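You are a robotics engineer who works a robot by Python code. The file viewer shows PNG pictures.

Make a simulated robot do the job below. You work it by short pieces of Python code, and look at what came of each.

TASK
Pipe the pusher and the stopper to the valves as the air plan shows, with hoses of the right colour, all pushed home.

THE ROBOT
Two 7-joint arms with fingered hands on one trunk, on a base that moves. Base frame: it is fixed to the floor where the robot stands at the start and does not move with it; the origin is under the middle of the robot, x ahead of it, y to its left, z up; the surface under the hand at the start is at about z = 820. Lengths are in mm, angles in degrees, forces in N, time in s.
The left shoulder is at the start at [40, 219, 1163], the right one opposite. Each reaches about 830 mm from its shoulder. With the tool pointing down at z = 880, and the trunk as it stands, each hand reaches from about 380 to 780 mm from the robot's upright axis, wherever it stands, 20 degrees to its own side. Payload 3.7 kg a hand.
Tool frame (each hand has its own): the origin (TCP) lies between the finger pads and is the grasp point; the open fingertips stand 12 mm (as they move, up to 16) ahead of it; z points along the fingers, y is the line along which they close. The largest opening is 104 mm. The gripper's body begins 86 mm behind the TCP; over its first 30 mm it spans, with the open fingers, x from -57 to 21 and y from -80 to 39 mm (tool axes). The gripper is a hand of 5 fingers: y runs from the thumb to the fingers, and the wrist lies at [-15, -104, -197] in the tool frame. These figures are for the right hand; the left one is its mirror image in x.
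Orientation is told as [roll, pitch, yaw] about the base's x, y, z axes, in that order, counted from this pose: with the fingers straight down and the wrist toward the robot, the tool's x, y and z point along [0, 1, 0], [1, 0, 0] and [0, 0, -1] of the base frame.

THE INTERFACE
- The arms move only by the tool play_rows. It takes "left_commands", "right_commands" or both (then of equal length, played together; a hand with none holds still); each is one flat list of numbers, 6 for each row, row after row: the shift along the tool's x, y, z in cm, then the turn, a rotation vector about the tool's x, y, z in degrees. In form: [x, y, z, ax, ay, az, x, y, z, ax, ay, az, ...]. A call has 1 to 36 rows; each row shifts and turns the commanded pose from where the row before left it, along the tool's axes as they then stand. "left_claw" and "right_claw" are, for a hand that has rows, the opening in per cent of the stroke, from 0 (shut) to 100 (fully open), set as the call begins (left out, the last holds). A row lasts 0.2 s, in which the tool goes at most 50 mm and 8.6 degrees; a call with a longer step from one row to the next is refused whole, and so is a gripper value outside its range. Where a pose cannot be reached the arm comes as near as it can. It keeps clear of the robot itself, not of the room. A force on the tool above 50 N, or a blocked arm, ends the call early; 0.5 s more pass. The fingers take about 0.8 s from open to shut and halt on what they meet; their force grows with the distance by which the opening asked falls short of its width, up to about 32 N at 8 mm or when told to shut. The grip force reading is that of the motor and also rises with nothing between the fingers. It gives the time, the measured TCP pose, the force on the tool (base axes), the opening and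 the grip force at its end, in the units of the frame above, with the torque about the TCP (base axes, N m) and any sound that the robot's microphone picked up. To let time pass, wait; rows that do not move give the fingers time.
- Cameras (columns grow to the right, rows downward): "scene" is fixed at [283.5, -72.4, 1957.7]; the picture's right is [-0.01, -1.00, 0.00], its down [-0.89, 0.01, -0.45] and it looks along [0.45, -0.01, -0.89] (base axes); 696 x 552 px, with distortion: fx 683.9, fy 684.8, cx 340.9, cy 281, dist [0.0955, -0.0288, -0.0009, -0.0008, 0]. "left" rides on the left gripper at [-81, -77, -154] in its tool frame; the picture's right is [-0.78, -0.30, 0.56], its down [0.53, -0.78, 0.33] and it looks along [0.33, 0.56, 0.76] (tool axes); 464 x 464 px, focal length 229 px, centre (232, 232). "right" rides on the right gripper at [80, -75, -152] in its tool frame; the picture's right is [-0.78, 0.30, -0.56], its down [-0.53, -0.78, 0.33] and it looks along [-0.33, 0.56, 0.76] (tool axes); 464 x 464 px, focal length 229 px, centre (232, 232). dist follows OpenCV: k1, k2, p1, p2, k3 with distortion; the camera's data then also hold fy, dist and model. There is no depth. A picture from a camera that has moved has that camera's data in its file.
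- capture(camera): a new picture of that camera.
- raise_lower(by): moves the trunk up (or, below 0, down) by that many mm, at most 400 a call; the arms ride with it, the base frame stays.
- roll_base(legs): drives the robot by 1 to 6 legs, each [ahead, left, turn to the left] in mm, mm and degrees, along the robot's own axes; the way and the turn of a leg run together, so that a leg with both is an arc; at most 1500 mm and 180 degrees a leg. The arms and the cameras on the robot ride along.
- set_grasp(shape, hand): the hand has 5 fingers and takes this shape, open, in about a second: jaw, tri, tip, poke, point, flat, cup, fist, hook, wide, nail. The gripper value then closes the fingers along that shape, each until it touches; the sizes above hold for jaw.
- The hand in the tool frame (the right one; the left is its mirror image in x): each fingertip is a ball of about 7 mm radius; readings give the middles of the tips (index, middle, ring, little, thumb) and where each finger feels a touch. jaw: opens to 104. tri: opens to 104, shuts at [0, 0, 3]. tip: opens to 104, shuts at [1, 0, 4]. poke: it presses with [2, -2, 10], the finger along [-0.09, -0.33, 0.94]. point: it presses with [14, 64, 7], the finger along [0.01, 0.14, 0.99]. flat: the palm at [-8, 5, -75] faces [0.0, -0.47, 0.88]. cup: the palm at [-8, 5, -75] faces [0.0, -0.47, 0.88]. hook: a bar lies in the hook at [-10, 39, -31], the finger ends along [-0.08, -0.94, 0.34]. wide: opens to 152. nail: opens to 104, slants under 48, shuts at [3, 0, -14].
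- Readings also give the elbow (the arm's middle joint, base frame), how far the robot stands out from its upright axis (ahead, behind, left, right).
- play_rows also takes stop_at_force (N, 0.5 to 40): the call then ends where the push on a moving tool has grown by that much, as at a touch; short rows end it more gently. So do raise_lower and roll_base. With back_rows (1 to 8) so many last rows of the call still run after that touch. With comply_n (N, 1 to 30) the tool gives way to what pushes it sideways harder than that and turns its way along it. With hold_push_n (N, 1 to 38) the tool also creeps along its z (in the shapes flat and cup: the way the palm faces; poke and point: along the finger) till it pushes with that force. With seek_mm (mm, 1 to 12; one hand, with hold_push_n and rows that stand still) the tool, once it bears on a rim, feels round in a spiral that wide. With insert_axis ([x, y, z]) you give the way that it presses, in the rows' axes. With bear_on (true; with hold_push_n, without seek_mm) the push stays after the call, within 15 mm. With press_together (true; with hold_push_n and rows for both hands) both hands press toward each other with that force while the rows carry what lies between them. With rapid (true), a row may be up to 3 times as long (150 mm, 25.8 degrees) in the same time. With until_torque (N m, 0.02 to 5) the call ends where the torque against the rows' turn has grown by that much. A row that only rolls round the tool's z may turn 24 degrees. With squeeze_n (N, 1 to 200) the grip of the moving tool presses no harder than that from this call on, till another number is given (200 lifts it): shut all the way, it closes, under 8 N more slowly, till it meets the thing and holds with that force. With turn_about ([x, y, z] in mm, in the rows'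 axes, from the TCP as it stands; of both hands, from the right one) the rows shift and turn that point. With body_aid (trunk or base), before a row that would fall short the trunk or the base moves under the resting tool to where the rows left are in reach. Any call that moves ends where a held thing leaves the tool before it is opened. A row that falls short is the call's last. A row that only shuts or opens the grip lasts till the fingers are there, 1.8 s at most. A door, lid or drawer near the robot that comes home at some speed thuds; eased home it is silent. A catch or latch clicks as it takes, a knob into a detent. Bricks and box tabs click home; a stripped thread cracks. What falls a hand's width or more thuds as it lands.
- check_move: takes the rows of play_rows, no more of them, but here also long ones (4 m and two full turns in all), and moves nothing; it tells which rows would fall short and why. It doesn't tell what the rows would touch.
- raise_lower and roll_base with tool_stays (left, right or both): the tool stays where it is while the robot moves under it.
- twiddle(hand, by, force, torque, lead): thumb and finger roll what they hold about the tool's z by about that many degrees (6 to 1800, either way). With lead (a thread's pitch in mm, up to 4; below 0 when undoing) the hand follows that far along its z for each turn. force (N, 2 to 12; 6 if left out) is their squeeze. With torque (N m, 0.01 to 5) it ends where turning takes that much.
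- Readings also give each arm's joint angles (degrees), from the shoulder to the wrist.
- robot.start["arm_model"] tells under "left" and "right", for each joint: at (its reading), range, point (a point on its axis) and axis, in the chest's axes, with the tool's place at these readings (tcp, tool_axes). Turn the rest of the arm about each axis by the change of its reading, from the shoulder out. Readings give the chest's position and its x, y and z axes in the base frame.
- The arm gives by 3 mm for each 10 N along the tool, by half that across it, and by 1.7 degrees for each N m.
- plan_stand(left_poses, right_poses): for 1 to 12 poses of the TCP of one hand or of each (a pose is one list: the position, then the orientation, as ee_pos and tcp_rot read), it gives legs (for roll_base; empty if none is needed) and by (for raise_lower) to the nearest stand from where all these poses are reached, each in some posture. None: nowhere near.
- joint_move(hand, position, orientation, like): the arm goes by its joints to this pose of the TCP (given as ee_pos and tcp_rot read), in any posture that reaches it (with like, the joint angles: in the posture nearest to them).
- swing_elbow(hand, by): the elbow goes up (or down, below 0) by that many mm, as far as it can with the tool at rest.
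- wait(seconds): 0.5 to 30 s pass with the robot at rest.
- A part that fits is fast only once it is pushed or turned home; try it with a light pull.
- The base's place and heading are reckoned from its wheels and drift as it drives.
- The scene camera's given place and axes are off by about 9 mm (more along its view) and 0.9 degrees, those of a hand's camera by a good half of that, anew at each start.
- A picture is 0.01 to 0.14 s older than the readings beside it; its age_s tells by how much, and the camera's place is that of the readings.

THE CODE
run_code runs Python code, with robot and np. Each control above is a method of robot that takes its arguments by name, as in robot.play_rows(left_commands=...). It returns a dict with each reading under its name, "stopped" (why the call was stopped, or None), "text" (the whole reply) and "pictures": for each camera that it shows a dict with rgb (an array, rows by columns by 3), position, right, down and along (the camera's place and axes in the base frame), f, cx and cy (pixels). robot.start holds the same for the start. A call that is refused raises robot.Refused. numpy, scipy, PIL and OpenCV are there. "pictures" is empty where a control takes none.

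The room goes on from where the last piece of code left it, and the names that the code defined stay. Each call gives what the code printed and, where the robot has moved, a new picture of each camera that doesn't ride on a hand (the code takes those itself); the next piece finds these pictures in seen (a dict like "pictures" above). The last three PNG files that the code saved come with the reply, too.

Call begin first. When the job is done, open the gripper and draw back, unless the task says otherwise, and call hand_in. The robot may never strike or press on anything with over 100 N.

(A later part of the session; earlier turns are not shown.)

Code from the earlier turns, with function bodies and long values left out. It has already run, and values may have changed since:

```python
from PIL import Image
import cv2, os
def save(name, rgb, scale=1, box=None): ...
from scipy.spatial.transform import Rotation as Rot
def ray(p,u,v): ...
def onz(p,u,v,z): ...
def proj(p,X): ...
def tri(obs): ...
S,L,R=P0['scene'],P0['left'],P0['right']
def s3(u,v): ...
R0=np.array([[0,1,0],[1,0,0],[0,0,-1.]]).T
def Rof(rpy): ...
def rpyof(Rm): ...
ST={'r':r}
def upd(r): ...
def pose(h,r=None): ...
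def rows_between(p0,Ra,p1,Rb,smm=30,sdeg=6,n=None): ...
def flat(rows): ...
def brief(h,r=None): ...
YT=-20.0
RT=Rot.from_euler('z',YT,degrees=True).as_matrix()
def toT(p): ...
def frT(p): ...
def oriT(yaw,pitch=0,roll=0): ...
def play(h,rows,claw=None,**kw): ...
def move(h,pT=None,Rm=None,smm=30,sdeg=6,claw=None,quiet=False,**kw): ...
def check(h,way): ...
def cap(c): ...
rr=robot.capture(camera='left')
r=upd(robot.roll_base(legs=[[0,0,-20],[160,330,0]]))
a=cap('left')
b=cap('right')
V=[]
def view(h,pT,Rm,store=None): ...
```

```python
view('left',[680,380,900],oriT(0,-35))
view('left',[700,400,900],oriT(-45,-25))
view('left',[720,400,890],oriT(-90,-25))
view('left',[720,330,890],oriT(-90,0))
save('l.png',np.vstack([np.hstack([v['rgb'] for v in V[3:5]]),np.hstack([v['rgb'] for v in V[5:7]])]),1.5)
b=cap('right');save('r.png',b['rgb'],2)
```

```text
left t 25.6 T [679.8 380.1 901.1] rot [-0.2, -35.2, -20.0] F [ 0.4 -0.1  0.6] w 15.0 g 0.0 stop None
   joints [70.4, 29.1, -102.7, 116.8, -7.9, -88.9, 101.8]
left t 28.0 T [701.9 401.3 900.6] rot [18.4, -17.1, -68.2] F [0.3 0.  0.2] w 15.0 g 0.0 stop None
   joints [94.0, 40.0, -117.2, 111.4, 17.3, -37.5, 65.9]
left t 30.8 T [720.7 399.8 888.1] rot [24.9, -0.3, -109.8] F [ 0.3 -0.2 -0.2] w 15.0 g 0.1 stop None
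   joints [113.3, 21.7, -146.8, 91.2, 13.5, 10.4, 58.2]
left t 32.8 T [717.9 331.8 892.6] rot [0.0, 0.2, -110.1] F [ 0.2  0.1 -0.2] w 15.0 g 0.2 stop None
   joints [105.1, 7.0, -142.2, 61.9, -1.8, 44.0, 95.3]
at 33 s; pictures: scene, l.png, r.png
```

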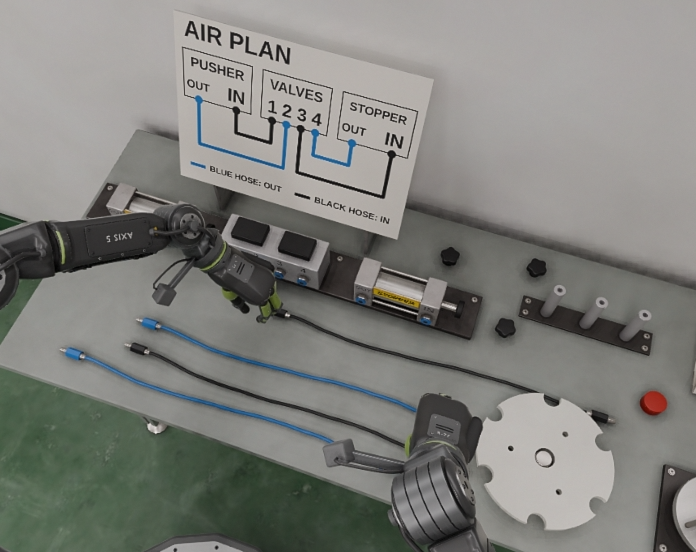

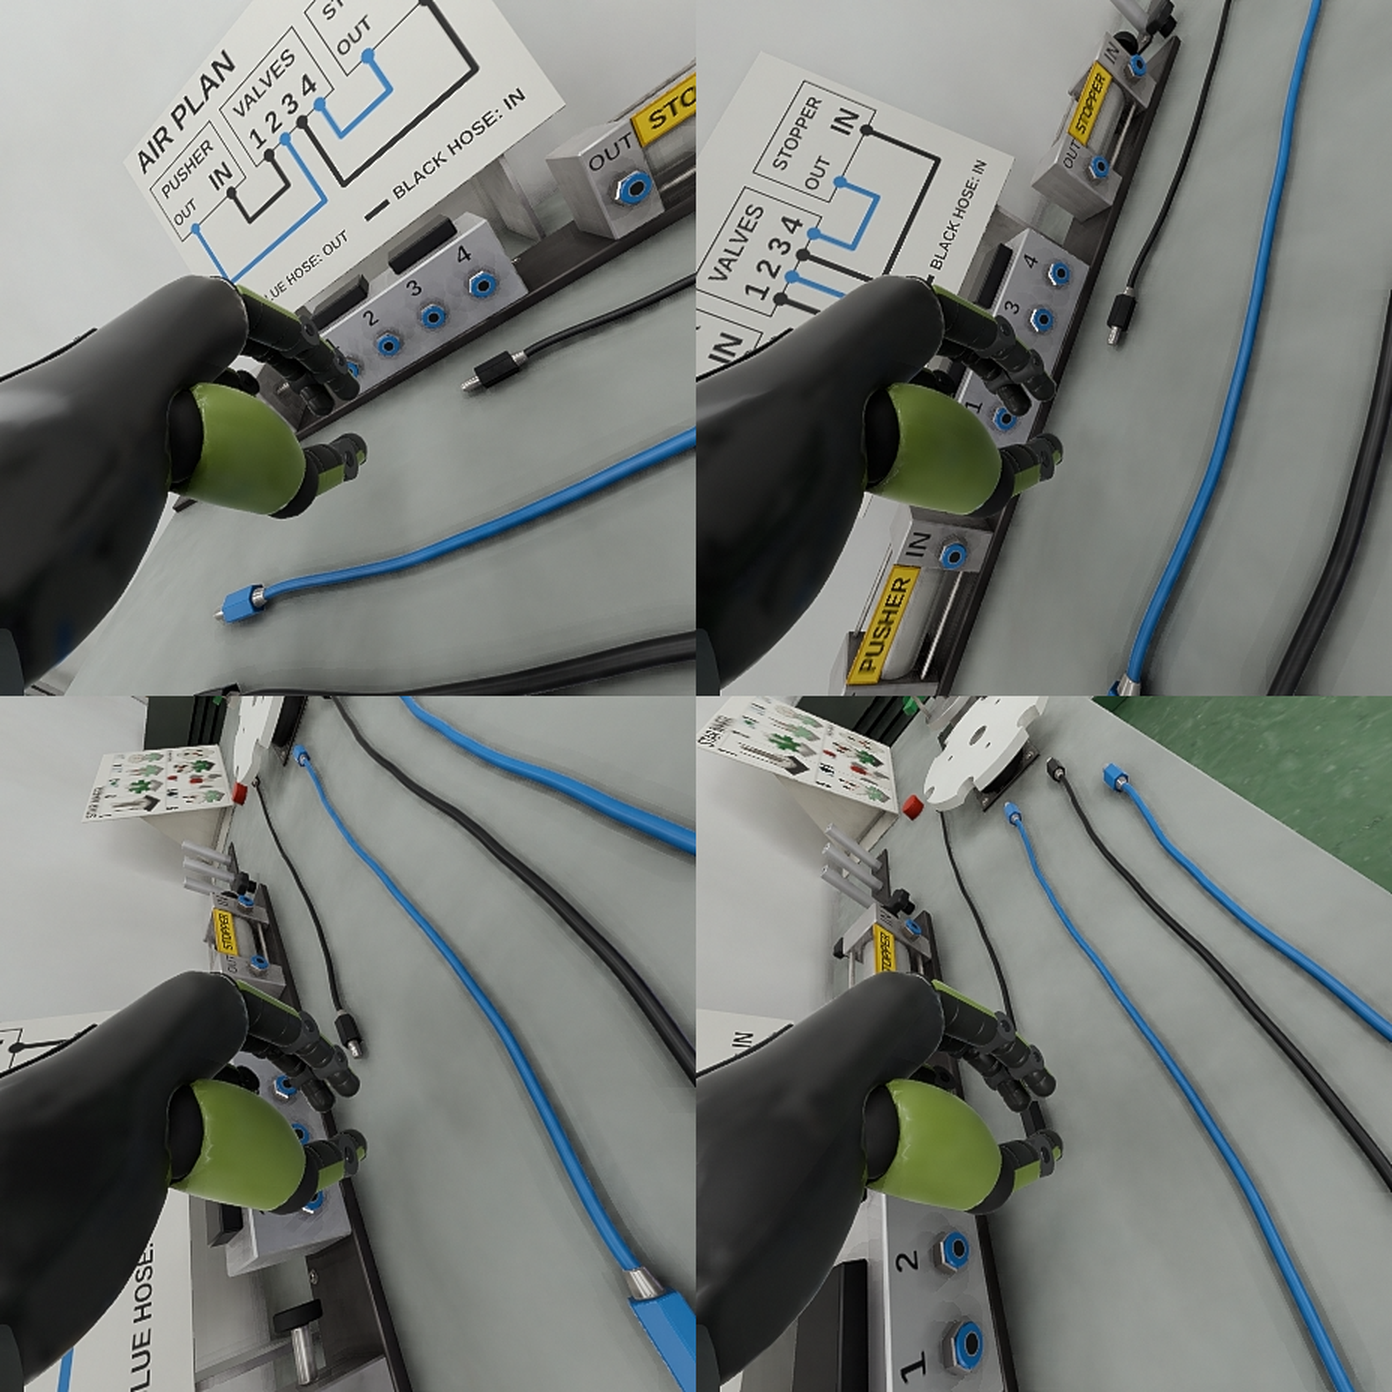

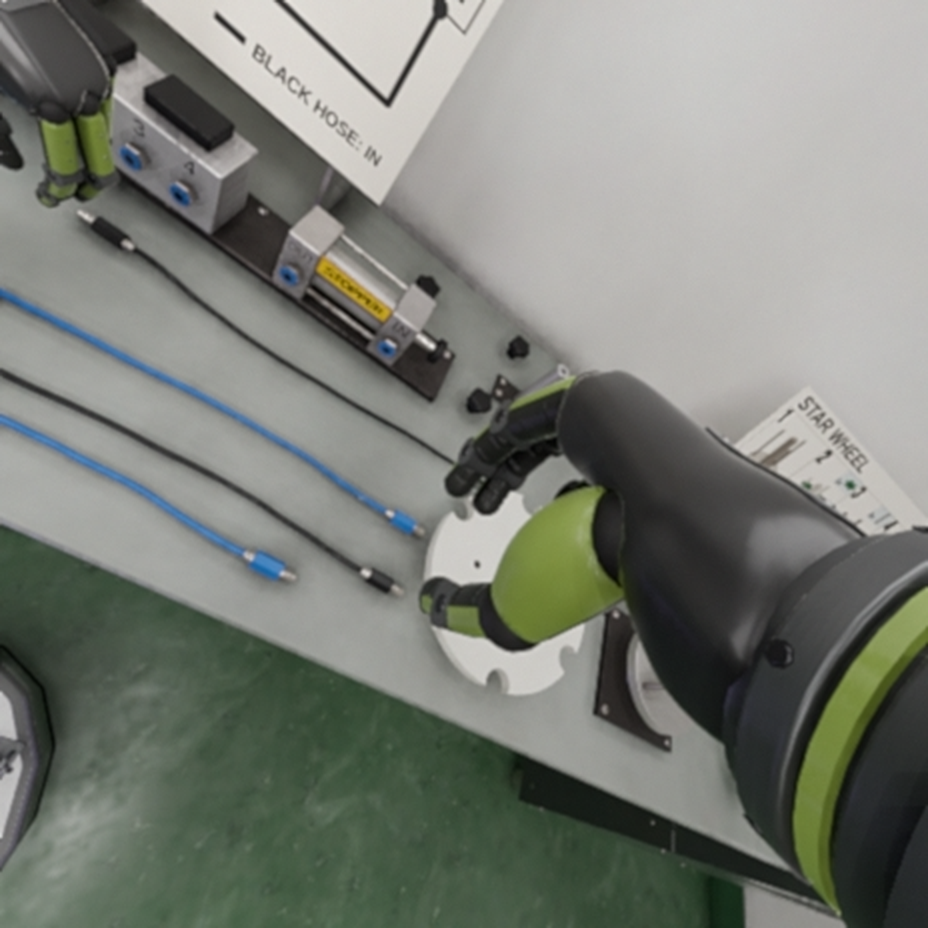

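```python
from scipy import ndimage as ndi
from scipy.optimize import least_squares
def bluemask(rgb):
    f=rgb.astype(float); return (f[...,2]-f[...,0])/(f.sum(2)/3+25)
def find_rings(p,up=4):
    im=cv2.resize(p['rgb'],None,fx=up,fy=up,interpolation=cv2.INTER_CUBIC)
    f=im.astype(float); bl=f[...,2]-f[...,0]
    m=bl>35
    lab,n=ndi.label(m); out=[]
    for i,sl in enumerate(ndi.find_objects(lab)):
        c=lab[sl]==i+1
        if c.sum()<15*up*up or max(c.shape)>45*up: continue
        fl=ndi.binary_fill_holes(c); hole=fl&~c
        if hole.sum()<3*up*up: continue
        l2,n2=ndi.label(hole); k=np.argmax(np.bincount(l2.ravel())[1:])+1
        reg=ndi.binary_dilation(l2==k,iterations=up)&fl
        B=f[sl][...,2]; hi=np.percentile(B[c],60); lo=np.percentile(B[l2==k],20)
        w=np.clip((hi*0.85-B)/(hi*0.85-lo),0,1)*reg
        yy,xx=np.mgrid[sl]
        out.append(((np.sum(w*xx)/w.sum()+.5)/up-.5,(np.sum(w*yy)/w.sum()+.5)/up-.5,w.sum()/up/up))
    return out
PORT0={'PO':(793,636,852),'PI':(793,521,852),'1':(793,411,852),'2':(793,366,852),'3':(793,321,852),'4':(793,276,852),'SO':(793,166,852),'SI':(793,51,852)}
for i,p in enumerate(V):
    rs=find_rings(p)
    pr={k:proj(p,frT(v)) for k,v in PORT0.items()}
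    for u,v,a in rs:
        k=min(pr,key=lambda k:np.hypot(*(pr[k]-[u,v])))
        print(i,k,round(u,1),round(v,1),round(a),pr[k]-[u,v])
```

```text
0 4 360.1 104.6 28 [10.9 14.7]
0 3 324.7 130.6 23 [11.9 13.5]
0 2 292.8 154.0 19 [12.8 12.4]
0 1 264.0 175.1 16 [13.5 11.7]
1 4 398.5 127.5 53 [12.3 13.8]
1 3 355.7 155.9 42 [12.4 13. ]
1 2 318.0 181.1 35 [12.4 12.4]
1 1 284.2 203.5 29 [12.4 11.8]
2 1 284.4 178.6 18 [ 3.6 19.4]
2 2 327.3 180.6 27 [ 1.1 20.9]
2 3 383.2 183.2 44 [-3.3 23. ]
3 SO 424.2 125.2 59 [ 9.9 13.1]
3 4 321.9 190.2 35 [11.7 10.5]
3 3 288.6 211.4 30 [11.4 10.2]
3 2 258.7 230.5 25 [11.1  9.9]
4 SI 295.3 42.4 15 [12.   7.2]
4 SO 269.8 110.4 18 [14.9  3.8]
4 4 243.0 181.7 22 [17.4  1.4]
4 3 231.5 212.5 25 [18.3  1. ]
4 PI 172.0 371.1 36 [23.4 -2.8]
5 SO 173.0 176.1 9 [15.4 -3.5]
6 2 174.8 367.8 56 [ 30.6 -18.7]
6 1 183.5 431.4 85 [ 34.  -27.2]
at 33 s; pictures: none, as the robot has not moved
```

```python
CAL={'left':np.zeros(6),'right':np.zeros(6)}
def corr(p,c):
    # c: translation (tool axes) and rotvec (deg, tool axes)
    Rt=p['R']; dR=Rt@Rot.from_rotvec(c[3:],degrees=True).as_matrix()@Rt.T
    q=dict(p); q['position']=p['position']+Rt@c[:3]
    for k in ('right','down','along'): q[k]=dR@p[k]
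    return q
def collect(views,ports,tol=45):
    obs=[]
    for i,p in enumerate(views):
        pr={k:proj(p,frT(v)) for k,v in ports.items()}
        for u,v,a in find_rings(p):
            k=min(pr,key=lambda k:np.hypot(*(pr[k]-[u,v])))
            if np.hypot(*(pr[k]-[u,v]))<tol: obs.append((i,k,u,v))
    return obs
OB=collect(V,PORT0)
def BA(views,obs,ports,c0=np.zeros(6)):
    ks=sorted(set(o[1] for o in obs))
    def res(x):
        c=x[:6];Q=[corr(p,c) for p in views];P={k:x[6+3*i:9+3*i] for i,k in enumerate(ks)}
        rr=[proj(Q[i],frT(P[k]))-[u,v] for i,k,u,v in obs]
        return np.concatenate(rr+[c[:3]/5*.4,c[3:]/.5*.4]+[(P[k]-ports[k])*1e-3 for k in ks])
    s=least_squares(res,np.concatenate([c0]+[np.array(ports[k],float) for k in ks]))
    rr=s.fun[:2*len(obs)].reshape(-1,2)
    return s.x[:6],{k:s.x[6+3*i:9+3*i] for i,k in enumerate(ks)},rr
c,P,rr=BA(V,OB,PORT0)
np.set_printoptions(precision=2,suppress=True)
print(c);[print(k,v) for k,v in P.items()];print(np.sqrt((rr**2).mean()))
for o,e in zip(OB,rr): print(o[:2],e)
for p in V: print(p['R'].T@(p['position']-p['tcp']),p['R'].T@p['along'],p['age_s'])
```

```text
[ 0.89  5.77 11.94 -0.06 -0.59  0.42]
1 [810.5  412.32 863.47]
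2 [809.25 367.2  863.86]
3 [808.46 322.19 863.67]
4 [806.89 277.43 863.96]
PI [801.03 519.79 868.8 ]
SI [798.7   50.67 865.34]
SO [803.91 166.07 863.96]
0.19243065554615169
(0, '4') [0.43 0.04]
(0, '3') [ 0.32 -0.21]
(0, '2') [ 0.34 -0.26]
(0, '1') [ 0.26 -0.13]
(1, '4') [-0.44 -0.11]
(1, '3') [-0.42 -0.05]
(1, '2') [-0.4  -0.08]
(1, '1') [-0.14  0.13]
(2, '1') [-0.07 -0.11]
(2, '2') [-0.14 -0.01]
(2, '3') [-0.1   0.06]
(3, 'SO') [0.07 0.06]
(3, '4') [0.19 0.15]
(3, '3') [0.34 0.18]
(3, '2') [0.28 0.21]
(4, 'SI') [0. 0.]
(4, 'SO') [0.05 0.17]
(4, '4') [-0.06  0.02]
(4, '3') [-0.07  0.01]
(4, 'PI') [0. 0.]
(5, 'SO') [-0.28 -0.08]
(6, '2') [0.05 0.01]
(6, '1') [ 0.03 -0.01]
[ -81.08  -76.99 -153.07] [0.33 0.56 0.76] 0.101
[ -80.57  -78.29 -154.03] [0.33 0.56 0.76] 0.082
[ -81.45  -76.8  -153.08] [0.33 0.56 0.76] 0.096
[ -79.64  -77.26 -152.72] [0.34 0.55 0.76] 0.093
[ -81.47  -79.11 -153.98] [0.33 0.55 0.76] 0.107
[ -82.2   -78.5  -154.04] [0.33 0.56 0.76] 0.087
[ -82.21  -77.8  -154.77] [0.34 0.55 0.76] 0.101
at 33 s; pictures: none, as the robot has not moved
```

```python
from PIL import ImageDraw
CAL['left']=c.copy()
def camR(p): return np.array([p['right'],p['down'],p['along']]).T
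MOUNT={}
def fit_mount(h,views):
    Rm=Rot.from_matrix([p['R'].T@camR(p) for p in views]).mean().as_matrix()
    t=np.mean([(camR(p)@Rm.T).T@(p['position']-p['tcp']) for p in views],0)
    MOUNT[h]=(Rm,t);print(Rm,t)
fit_mount('left',V)
def refine(h,p):
    Rm,t=MOUNT[h]; Rt=Rot.from_matrix(camR(p)@Rm.T).as_matrix()
    p['R']=Rt;p['tcp']=p['position']-Rt@t;return p
for p in V: refine('left',p)
def zoom(p,center,half=40,sc=8,marks=(),name=None,gain=1.0,gamma=1.0):
    u0,v0=int(round(center[0]-half)),int(round(center[1]-half))
    im=Image.fromarray(p['rgb']).crop((u0,v0,u0+2*half,v0+2*half)).resize((2*half*sc,2*half*sc),Image.BICUBIC)
    if gain!=1 or gamma!=1: im=Image.fromarray((np.clip((np.asarray(im)/255.)**gamma*gain,0,1)*255).astype(np.uint8))
    d=ImageDraw.Draw(im)
    f=lambda uv:((uv[0]+.5-u0)*sc,(uv[1]+.5-v0)*sc)
    for m in marks:
        if m[0]=='c':
            x,y=f(m[1]);rr=m[2]*sc;d.ellipse([x-rr,y-rr,x+rr,y+rr],outline=m[3])
        elif m[0]=='l': d.line([f(q) for q in m[1]],fill=m[2])
    for k in range((u0//10+1)*10,u0+2*half,10): x=f((k,0))[0];d.line([x,0,x,6],fill='yellow');d.text((x+2,4),str(k),fill='yellow')
    for k in range((v0//10+1)*10,v0+2*half,10): y=f((0,k))[1];d.line([0,y,6,y],fill='yellow');d.text((8,y-4),str(k),fill='yellow')
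    if name: im.save(name)
    return np.asarray(im)
p=V[0];marks=[]
for cc,col in ((np.zeros(6),'red'),(c,'lime')):
    q=corr(p,cc)
    for t in [[-9.4,15.2,4.0],[9.2,15.2,4.6],[0,-16.1,3.5]]:
        X=p['tcp']+p['R']@np.array(t); marks.append(('c',proj(q,X),7*229/np.linalg.norm(X-q['position']),col))
zoom(p,(222,278),50,9,marks,'z.png',gamma=0.6)
```

```text
[[-0.78  0.53  0.33]
 [-0.3  -0.78  0.56]
 [ 0.56  0.33  0.76]] [ -81.23  -77.82 -153.67]
at 33 s; pictures: z.png
```

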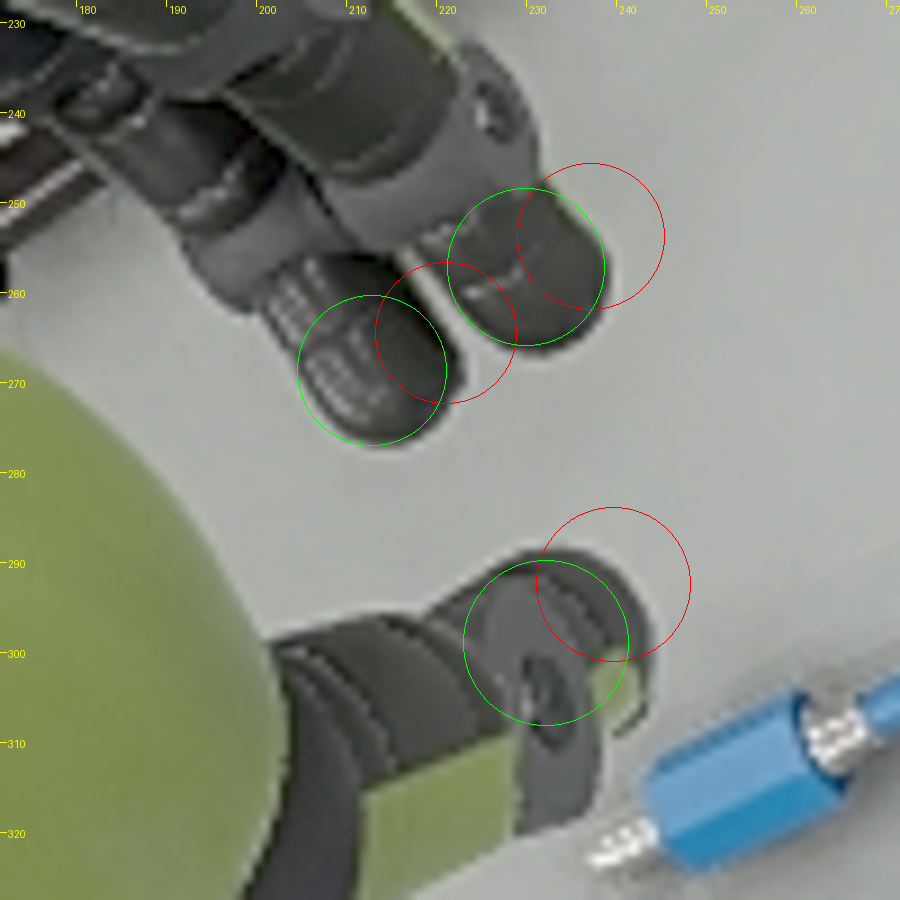

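```python
Q=[corr(p,CAL['left']) for p in V]
def triT(obs):
    X,e=tri(obs);return toT(X),e
ims=[]
for i in (1,2,3,4):
    ims.append(zoom(Q[i],proj(Q[i],frT([745,305,835])),40,8,gamma=0.7))
Image.fromarray(np.vstack([np.hstack(ims[:2]),np.hstack(ims[2:])])).save('z.png')
ims=[]
for i,k in ((1,'4'),(2,'3'),(3,'SO'),(6,'1')):
    ims.append(zoom(Q[i],proj(Q[i],frT(P[k])),40,8,gamma=0.9))
Image.fromarray(np.vstack([np.hstack(ims[:2]),np.hstack(ims[2:])])).save('z2.png')
```

```text
at 33 s; pictures: z.png, z2.png
```

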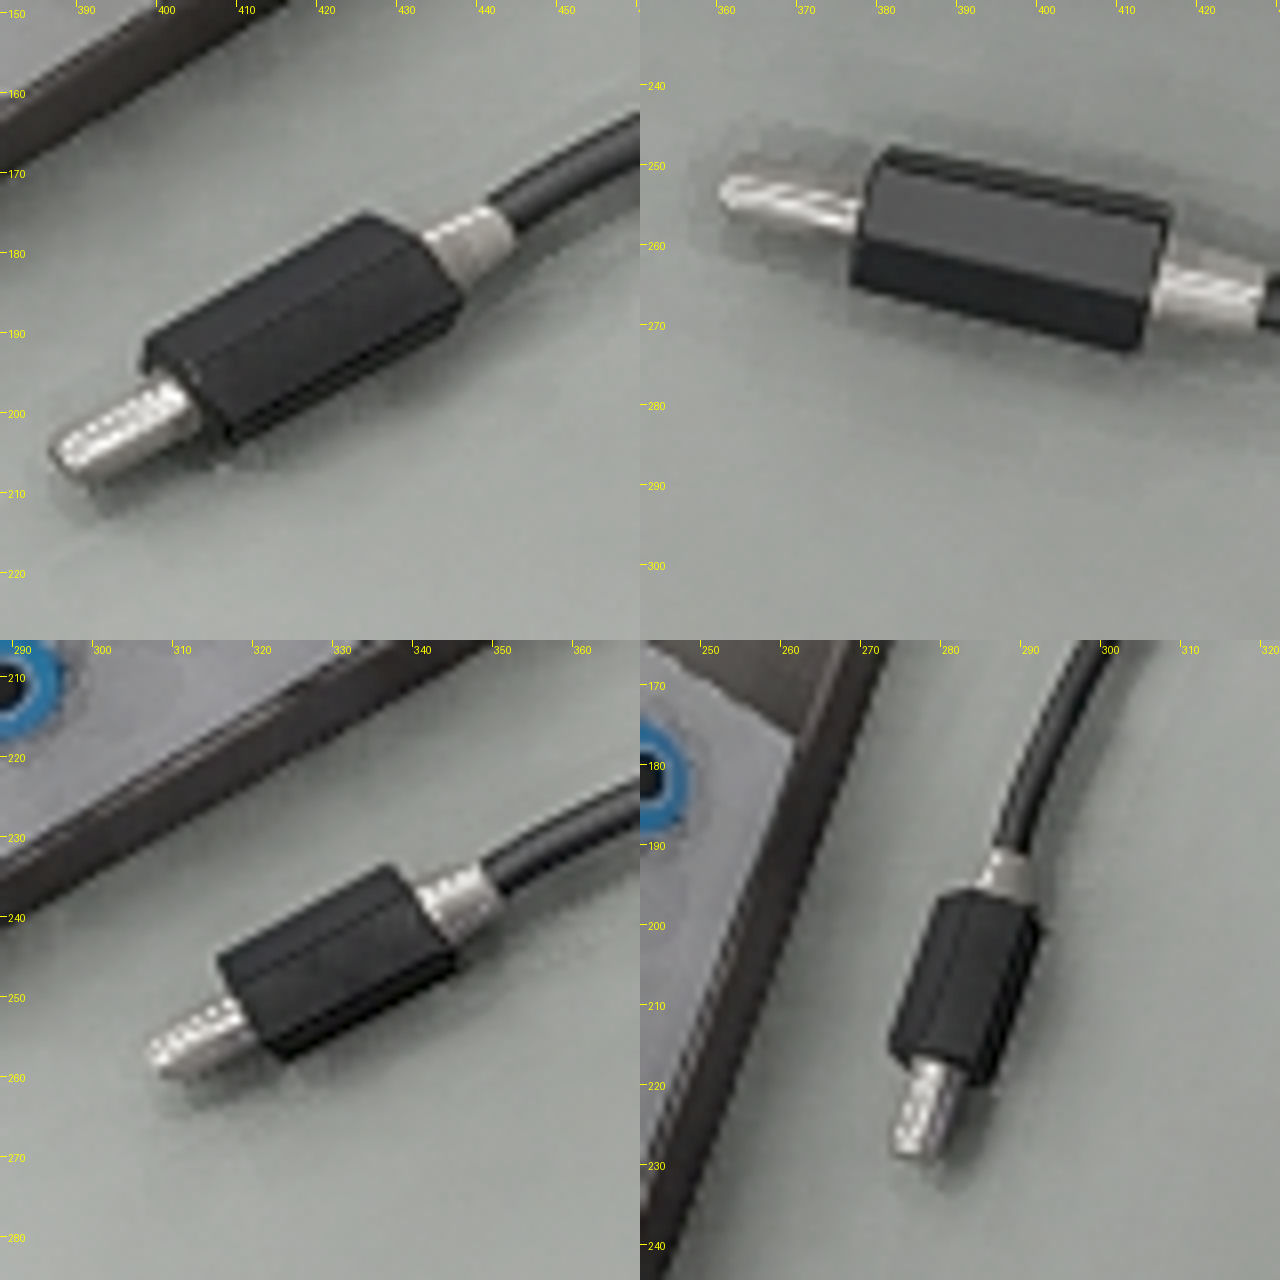

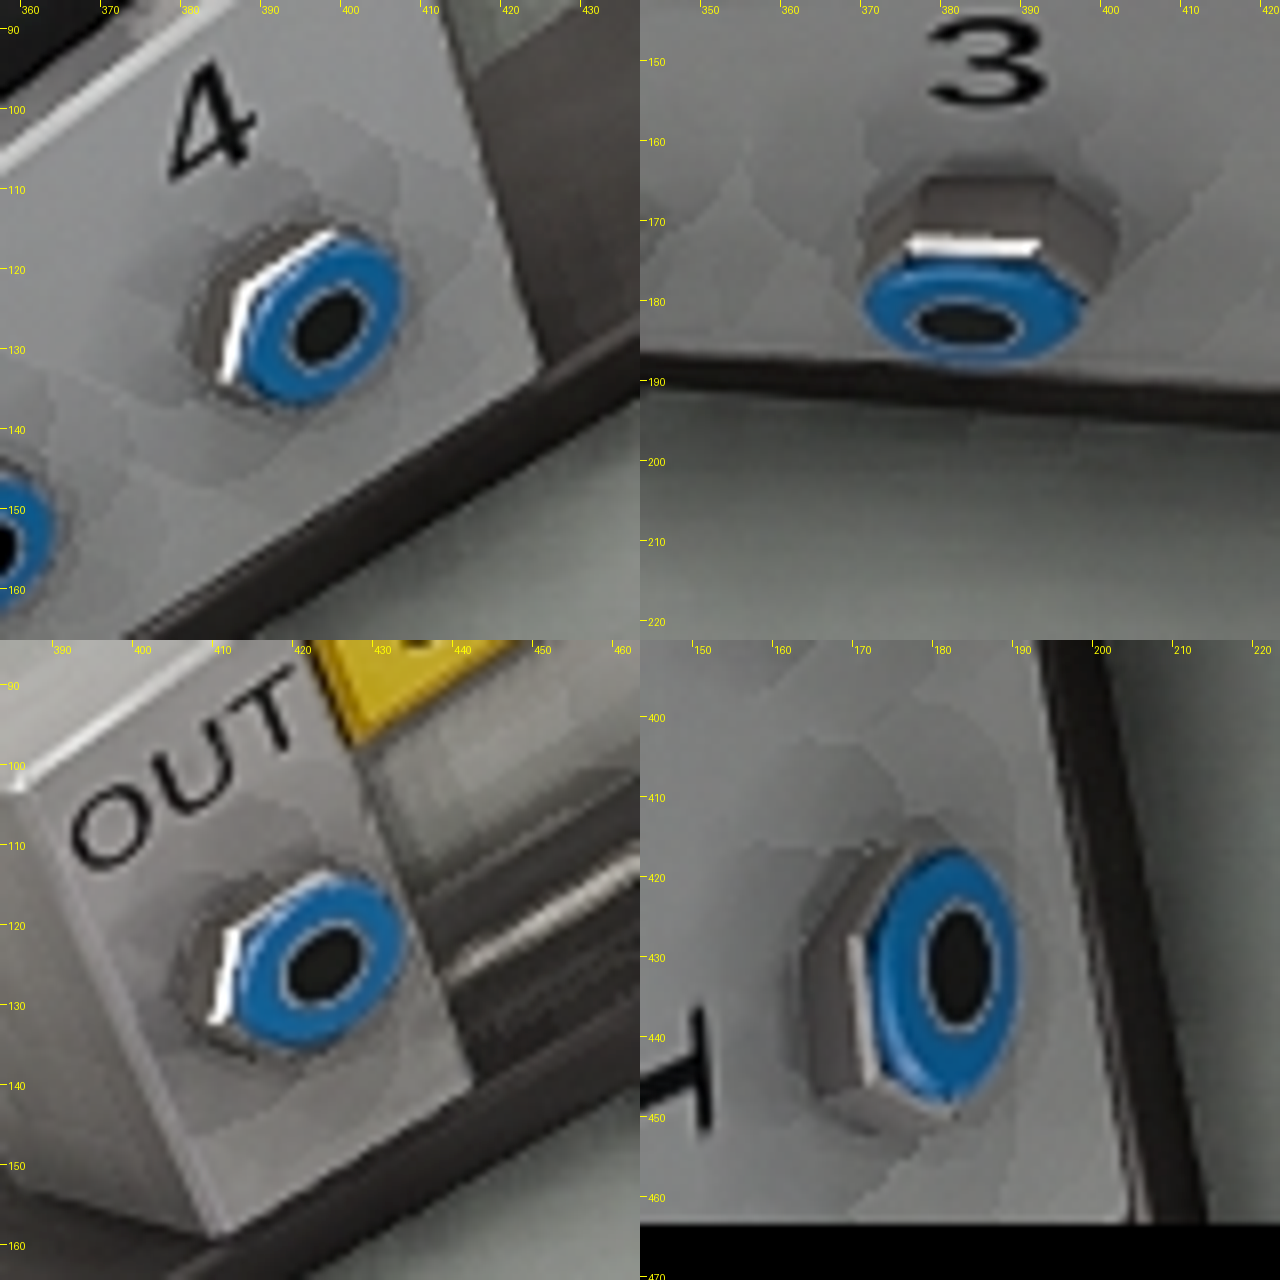

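```python
print('tip',triT([(Q[1],389.3,206),(Q[2],360.5,253),(Q[3],308,258),(Q[4],276.7,227.5)]))
print('exit',triT([(Q[1],443,177),(Q[2],428,265.5),(Q[3],350,235.5),(Q[4],289,192)]))
print('top front far',triT([(Q[1],399,190),(Q[2],378.5,251),(Q[3],315.7,245.3)]))
print('top back far',triT([(Q[1],426.5,175),(Q[2],416,257),(Q[3],336.8,233.4)]))
print('top front near',triT([(Q[1],403,193),(Q[2],377.5,259.5),(Q[3],318,248)]))
def ona(p,u,v,a):
    o,d=ray(p,u,v);o=toT(o);d=toT(d);return o+d*(a-o[0])/d[0]
print('bore',ona(Q[6],183.3,424,810.5)-ona(Q[6],183.5,438.6,810.5),'ring',ona(Q[6],182,416.5,811)-ona(Q[6],182,448,811))
print('block corner',triT([(Q[0],483/1.3,64/1.3),(Q[1],(1133-603)/1.3,92/1.3),(Q[3],493/1.5,229/1.5)]))
print('block corner low',triT([(Q[0],491/1.3,134/1.3),(Q[1],425.5,133),(Q[3],528/1.5,293/1.5)]))
print('cyl corner',triT([(Q[3],385.5,103),(Q[4],(1063-696)/1.5,177/1.5)]))
print('sign LL',triT([(Q[0],197/1.3,216/1.3),(Q[1],(846-603)/1.3,255/1.3),(Q[2],(1464-1206)/1.3,101/1.3)]))
print('sign LR',triT([(Q[3],565/1.5,107/1.5),(Q[4],(1014-696)/1.5,158/1.5)]))
print('sign UL',triT([(Q[1],(684-603)/1.3,50/1.3),(Q[3],122/1.5,161/1.5)]))
d=P['1']-P['SO'];print(np.degrees(np.arctan2(d[0],d[1])))
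```

```text
tip (array([755.13, 329.96, 827.49]), [array([-0.5, -0.3]), array([1.1, 1.1]), array([0.3, 0.2]), array([-0.8,  0.7])])
exit (array([756.62, 282.04, 824.97]), [array([-1.8, -0.5]), array([1.1, 1.4]), array([0.7, 0.5]), array([-0.4,  0.3])])
top front far (array([758.8 , 316.23, 834.84]), [array([-0.6,  0.3]), array([0.9, 0.5]), array([-0.3, -0.1])])
top back far (array([760.04, 291.34, 833.23]), [array([-1.1, -0.2]), array([0. , 0.5]), array([0.5, 0.1])])
top front near (array([751.71, 315.86, 835.05]), [array([0.7, 0. ]), array([ 0.5, -0.2]), array([-0.6,  0.2])])
bore [ 0.   -8.63 -2.02] ring [  0.   -18.43  -4.66]
block corner (array([832.82, 244.3 , 893.49]), [array([0.1, 1.6]), array([-1.5,  4.4]), array([ 0.3, -4.4])])
block corner low (array([820.27, 250.07, 831.5 ]), [array([-0.1,  0.7]), array([-0.7, -0. ]), array([ 0.5, -0.5])])
cyl corner (array([835.52, 175.21, 890.73]), [array([1.6, 6.3]), array([-3.6, -3.2])])
sign LL (array([921.28, 547.71, 921.69]), [array([ 2.1, -1.3]), array([-3.8,  0.5]), array([1.9, 1.1])])
sign LR (array([914.41, 135.02, 919.93]), [array([-0.4, -0.8]), array([0.6, 0.4])])
sign UL (array([1028.54,  545.37, 1198.79]), [array([0.3, 0.4]), array([-0.2, -0.3])])
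1.5312552953042
at 33 s; pictures: none, as the robot has not moved
```

```python
AM=robot.start['arm_model']
def fk(h,q):
    m=AM[h];Rc=np.eye(3);t=np.zeros(3);pts=[]
    for j in range(7):
        ax=np.array(m['axis'][j]);ax=ax/np.linalg.norm(ax);pt=np.array(m['point'][j])
        pts.append(Rc@pt+t)
        Rj=Rot.from_rotvec(ax*np.radians(q[j]-m['at'][j])).as_matrix()
        t=t+Rc@(pt-Rj@pt);Rc=Rc@Rj
    return Rc@np.array(m['tcp'])+t,Rc@np.array(m['tool_axes']).T,pts
def ik(h,p,Rm,q0,wc=0.02):
    rg=np.array(AM[h]['range']);mid=rg.mean(1);half=(rg[:,1]-rg[:,0])/2
    def res(q):
        pp,RR,_=fk(h,q)
        return np.concatenate([pp-p,Rot.from_matrix(RR@Rm.T).as_rotvec(degrees=True)*3,((q-mid)/half)**4*1.0])
    s=least_squares(res,np.clip(q0,rg[:,0]+1,rg[:,1]-1),bounds=(rg[:,0],rg[:,1]),max_nfev=40)
    return s.x,np.linalg.norm(s.fun[:6]),np.min(np.minimum(s.x-rg[:,0],rg[:,1]-s.x))
def test(h,base,hd,zc,poses):
    Rb=RT@Rot.from_euler('z',hd,degrees=True).as_matrix();o=frT([base[0],base[1],zc]);q=np.array(AM[h]['at']);out=[]
    for pT,Rm in poses:
        q,e,m=ik(h,Rb.T@(frT(pT)-o),Rb.T@Rm,q);out.append(f"e{e:.0f} m{m:.0f} j4={q[3]:.0f} j6={q[5]:.0f}")
    print(base,hd,zc,' | '.join(out))
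ps=[([756,304,832],oriT(0)),([655,514,832],oriT(0)),([799,521,868],oriT(-91.5)),([802,638,868],oriT(-91.5))]
for base,hd in [((200,600),0),((200,700),0),((220,780),0),((220,700),-20),((240,800),-30)]:
    for zc in (1162,1220): test('right',base,hd,zc,ps)
```

```text
(200, 600) 0 1162 e0 m30 j4=94 j6=55 | e0 m20 j4=115 j6=74 | e0 m8 j4=18 j6=101 | e36 m0 j4=19 j6=99
(200, 600) 0 1220 e0 m25 j4=88 j6=50 | e0 m12 j4=109 j6=70 | e6 m4 j4=8 j6=93 | e42 m0 j4=18 j6=93
(200, 700) 0 1162 e0 m22 j4=85 j6=45 | e0 m17 j4=120 j6=68 | e0 m18 j4=47 j6=97 | e5 m2 j4=8 j6=99
(200, 700) 0 1220 e0 m21 j4=79 j6=40 | e0 m8 j4=114 j6=63 | e0 m21 j4=39 j6=94 | e12 m2 j4=8 j6=93
(220, 780) 0 1162 e0 m4 j4=79 j6=39 | e0 m18 j4=123 j6=61 | e0 m14 j4=63 j6=101 | e0 m17 j4=50 j6=98
(220, 780) 0 1220 e0 m5 j4=72 j6=28 | e0 m9 j4=117 j6=56 | e0 m22 j4=57 j6=93 | e0 m20 j4=42 j6=95
(220, 700) -20 1162 e0 m9 j4=69 j6=49 | e0 m23 j4=107 j6=62 | e14 m0 j4=20 j6=95 | e50 m0 j4=37 j6=96
(220, 700) -20 1220 e0 m11 j4=62 j6=37 | e0 m15 j4=102 j6=58 | e21 m0 j4=18 j6=88 | e55 m0 j4=35 j6=90
(240, 800) -30 1162 e22 m0 j4=53 j6=30 | e0 m30 j4=101 j6=50 | e15 m0 j4=19 j6=88 | e39 m0 j4=38 j6=94
(240, 800) -30 1220 e26 m0 j4=47 j6=24 | e0 m23 j4=95 j6=46 | e22 m0 j4=18 j6=82 | e45 m0 j4=36 j6=89
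at 33 s; pictures: none, as the robot has not moved
```

```python
move('left',[680,420,980],oriT(-60))
view('left',[660,600,930],oriT(-30,-25))
view('left',[680,680,920],oriT(0,-25))
move('left',[560,640,1050],oriT(0,25))
pb=cap('left');save('l.png',pb['rgb'],2)
move('left',[560,680,1080],oriT(0,0))
VR=[]
view('right',[660,200,960],oriT(0),VR)
view('right',[690,200,910],oriT(0,-25),VR)
view('right',[680,290,900],oriT(0,-38),VR)
view('right',[700,250,900],oriT(45,-25),VR)
view('right',[720,260,895],oriT(90,-25),VR)
view('right',[720,340,895],oriT(90,0),VR)
view('right',[690,330,910],oriT(30,0),VR)
view('right',[690,250,920],oriT(-35,-10),VR)
save('r.png',np.vstack([np.hstack([v['rgb'] for v in VR[:4]]),np.hstack([v['rgb'] for v in VR[4:8]])]),1)
```

```text
left t 35.7 T [680.  420.3 980.4] rot [-0.1, -0.3, -80.0] F [-0.1 -0.1  0.3] w 15.0 g 0.1 stop None
left t 36.8 T [674.4 472.4 967.4] rot [4.3, -5.6, -71.7] F [-0.   0.1 -0.2] w 15.0 g 0.1 stop None
   joints [128.6, 38.9, -146.7, 107.4, -65.8, 13.1, 173.0]
left t 38.4 T [674.8 475.1 967.3] rot [4.2, -5.8, -71.1] F [-0.5  0.5 -0.4] w 15.0 g 0.1 stop None
   joints [128.4, 39.6, -146.7, 107.2, -65.8, 12.8, 172.7]
left t 39.6 T [671.8 486.6 971.2] rot [2.4, -4.6, -69.1] F [0.5 0.3 0.6] w 15.0 g 0.1 stop None
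left t 40.2 T [671.1 494.8 978.4] rot [2.1, -4.3, -68.0] F [-0.2 -0.6 -0.1] w 15.0 g 0.1 stop None
right t 43.4 T [662.1 201.3 961.2] rot [0.0, 0.0, -19.9] F [-0.5 -0.4  0.1] w 36.2 g 0.0 stop None
   joints [63.5, 36.2, -59.4, 115.0, -138.9, 95.3, -118.2]
right t 46.6 T [690.2 201.  909. ] rot [0.1, -24.7, -20.6] F [-0.  -0.2  1. ] w 36.2 g 0.0 stop None
   joints [113.5, 20.8, -146.2, 119.6, -163.9, 67.4, -42.7]
right t 48.9 T [680.1 290.7 899.4] rot [-0.2, -38.5, -19.8] F [-0.4 -0.   1.4] w 36.2 g 0.1 stop None
   joints [105.5, -0.9, -146.4, 114.1, -163.7, 88.8, -30.0]
right t 50.1 T [680.1 288.4 901.5] rot [-1.8, -37.3, -16.8] F [-0.3 -0.5  0.5] w 36.2 g 0.0 stop None
   joints [108.1, -0.1, -146.7, 115.5, -163.9, 85.6, -31.7]
right t 51.0 T [680.7 289.4 901.3] rot [-2.7, -36.8, -15.7] F [ 0.1 -0.4 -0.2] w 36.2 g 0.1 stop None
   joints [108.7, -0.2, -146.7, 115.7, -163.7, 84.8, -32.4]
right t 52.0 T [680.7 289.8 901.5] rot [-3.6, -36.5, -14.1] F [ 0.3  0.1 -0.1] w 36.2 g 0.1 stop None
   joints [109.2, -0.2, -146.9, 115.8, -163.9, 83.7, -33.1]
right t 54.5 T [692.5 331.3 911.1] rot [0.2, 0.2, 9.8] F [-0.5 -0.1  0. ] w 36.2 g 0.0 stop None
   joints [113.5, 12.6, -132.1, 96.1, -111.1, 30.6, -108.3]
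right t 57.5 T [690.  250.5 919.6] rot [5.8, -8.4, -55.3] F [-0.2  0.2  0.2] w 36.2 g 0.1 stop None
   joints [108.1, 12.7, -123.5, 103.3, -120.3, 81.1, -46.0]
at 58 s; pictures: scene, l.png, r.png
```

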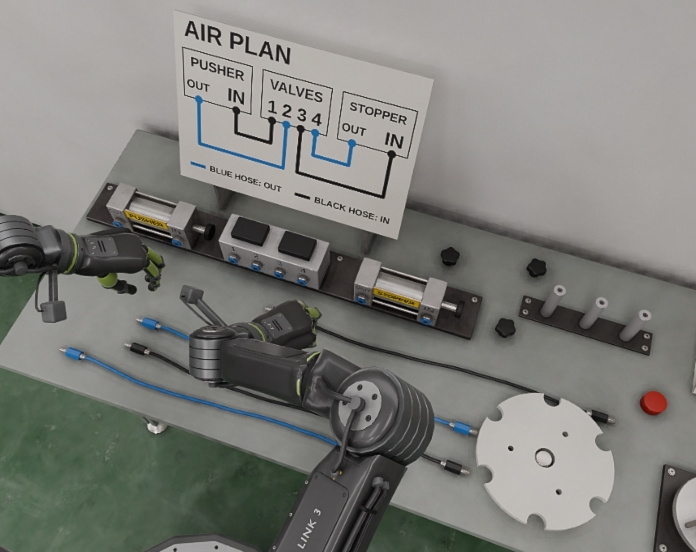

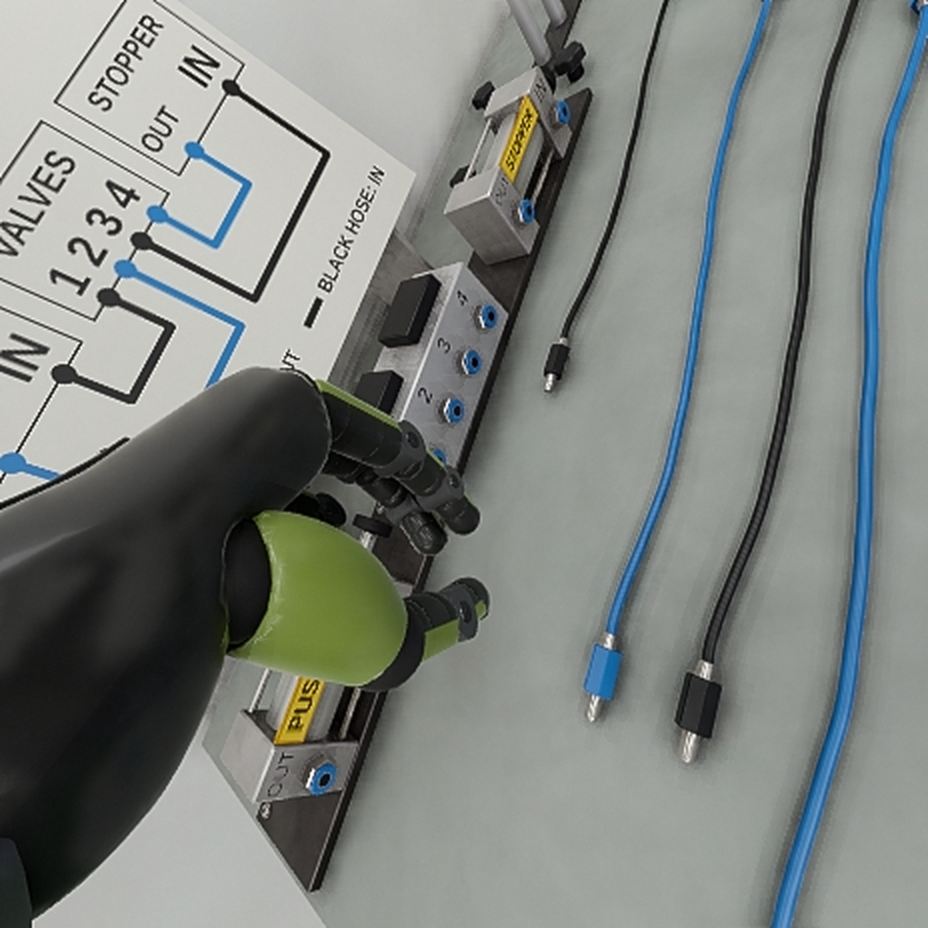

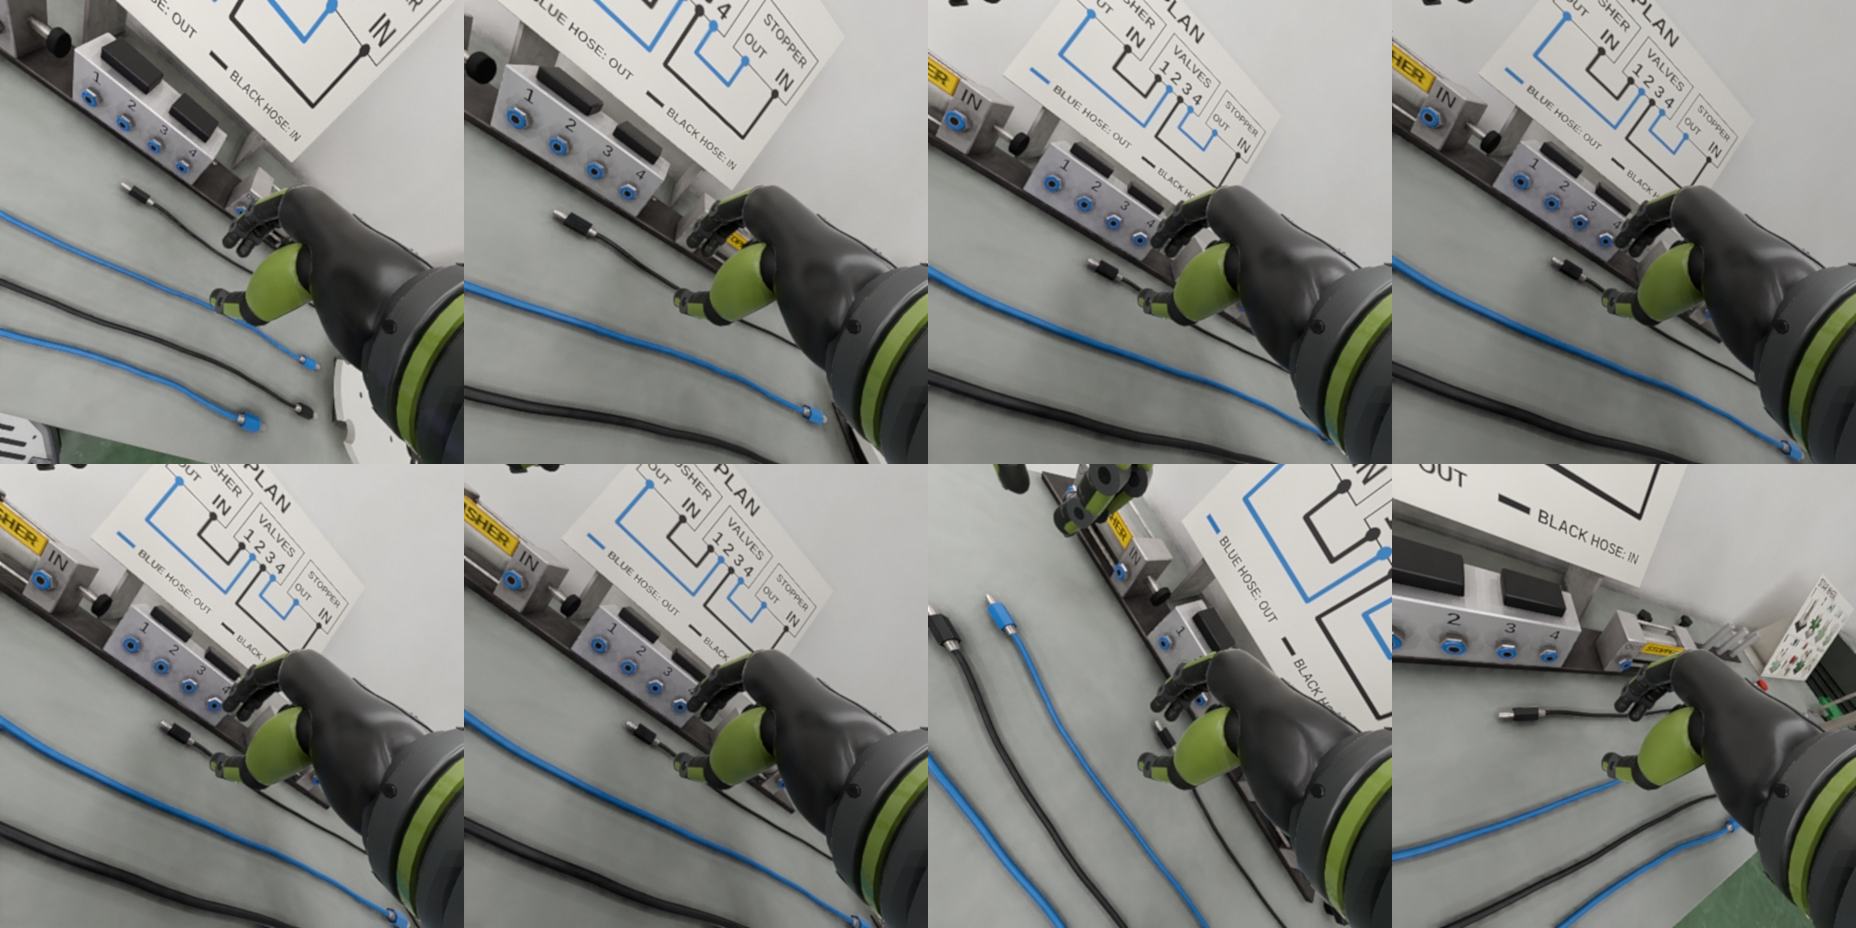

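```python
class Short(Exception): pass
def move(h,pT=None,Rm=None,smm=30,sdeg=6,claw=None,quiet=False,tol=6,**kw):
    p0,Ra=pose(h)
    p1=p0 if pT is None else frT(pT); Rb=Ra if Rm is None else Rm
    rows=rows_between(p0,Ra,p1,Rb,smm,sdeg)
    for i in range(0,len(rows),36):
        r=play(h,rows[i:i+36],claw,**kw)
        if r['stopped']: break
    if not quiet or r['stopped']: brief(h,r)
    p,Rr=pose(h)
    if 'stop_at_force' not in kw and (r['stopped'] or np.linalg.norm(p-p1)>tol or Rot.from_matrix(Rr.T@Rb).magnitude()>np.radians(3)):
        print(r['text']);raise Short()
    return r
def jmove(h,pT,Rm,like=None):
    kw={} if like is None else {'like':[float(x) for x in like]}
    r=upd(robot.joint_move(hand=h,position=[float(x) for x in frT(pT)],orientation=[float(x) for x in rpyof(Rm)],**kw));brief(h,r);print('   joints',r[h+'_joint angles']);return r
move('right',[620,120,1000],oriT(0))
jmove('right',[580,60,1060],oriT(0),AM['right']['at'])
print(robot.check_move(left_commands=[0,0,-5,0,0,0])['text'])
```

```text
right t 60.4 T [618.7 119.1 997.9] rot [0.2, 0.0, -20.3] F [ 0.2 -0.3 -1. ] w 36.2 g 0.1 stop None
right t 64.0 T [ 579.4   59.9 1059.5] rot [0.1, 0.0, -20.1] F [ 0.1 -0.1  0.6] w 36.2 g 0.0 stop None
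   joints [66.9, 64.8, -40.3, 129.9, -111.6, 97.9, -127.2]
every row is in reach
left fingertips at the last pose, as now bent (base frame): [[793.0, 221.0, 1022.0], [809.0, 228.0, 1023.0], [812.0, 258.0, 1081.0], [823.0, 264.0, 1088.0], [789.0, 253.0, 1021.0]]
at 64 s; pictures: scene
```

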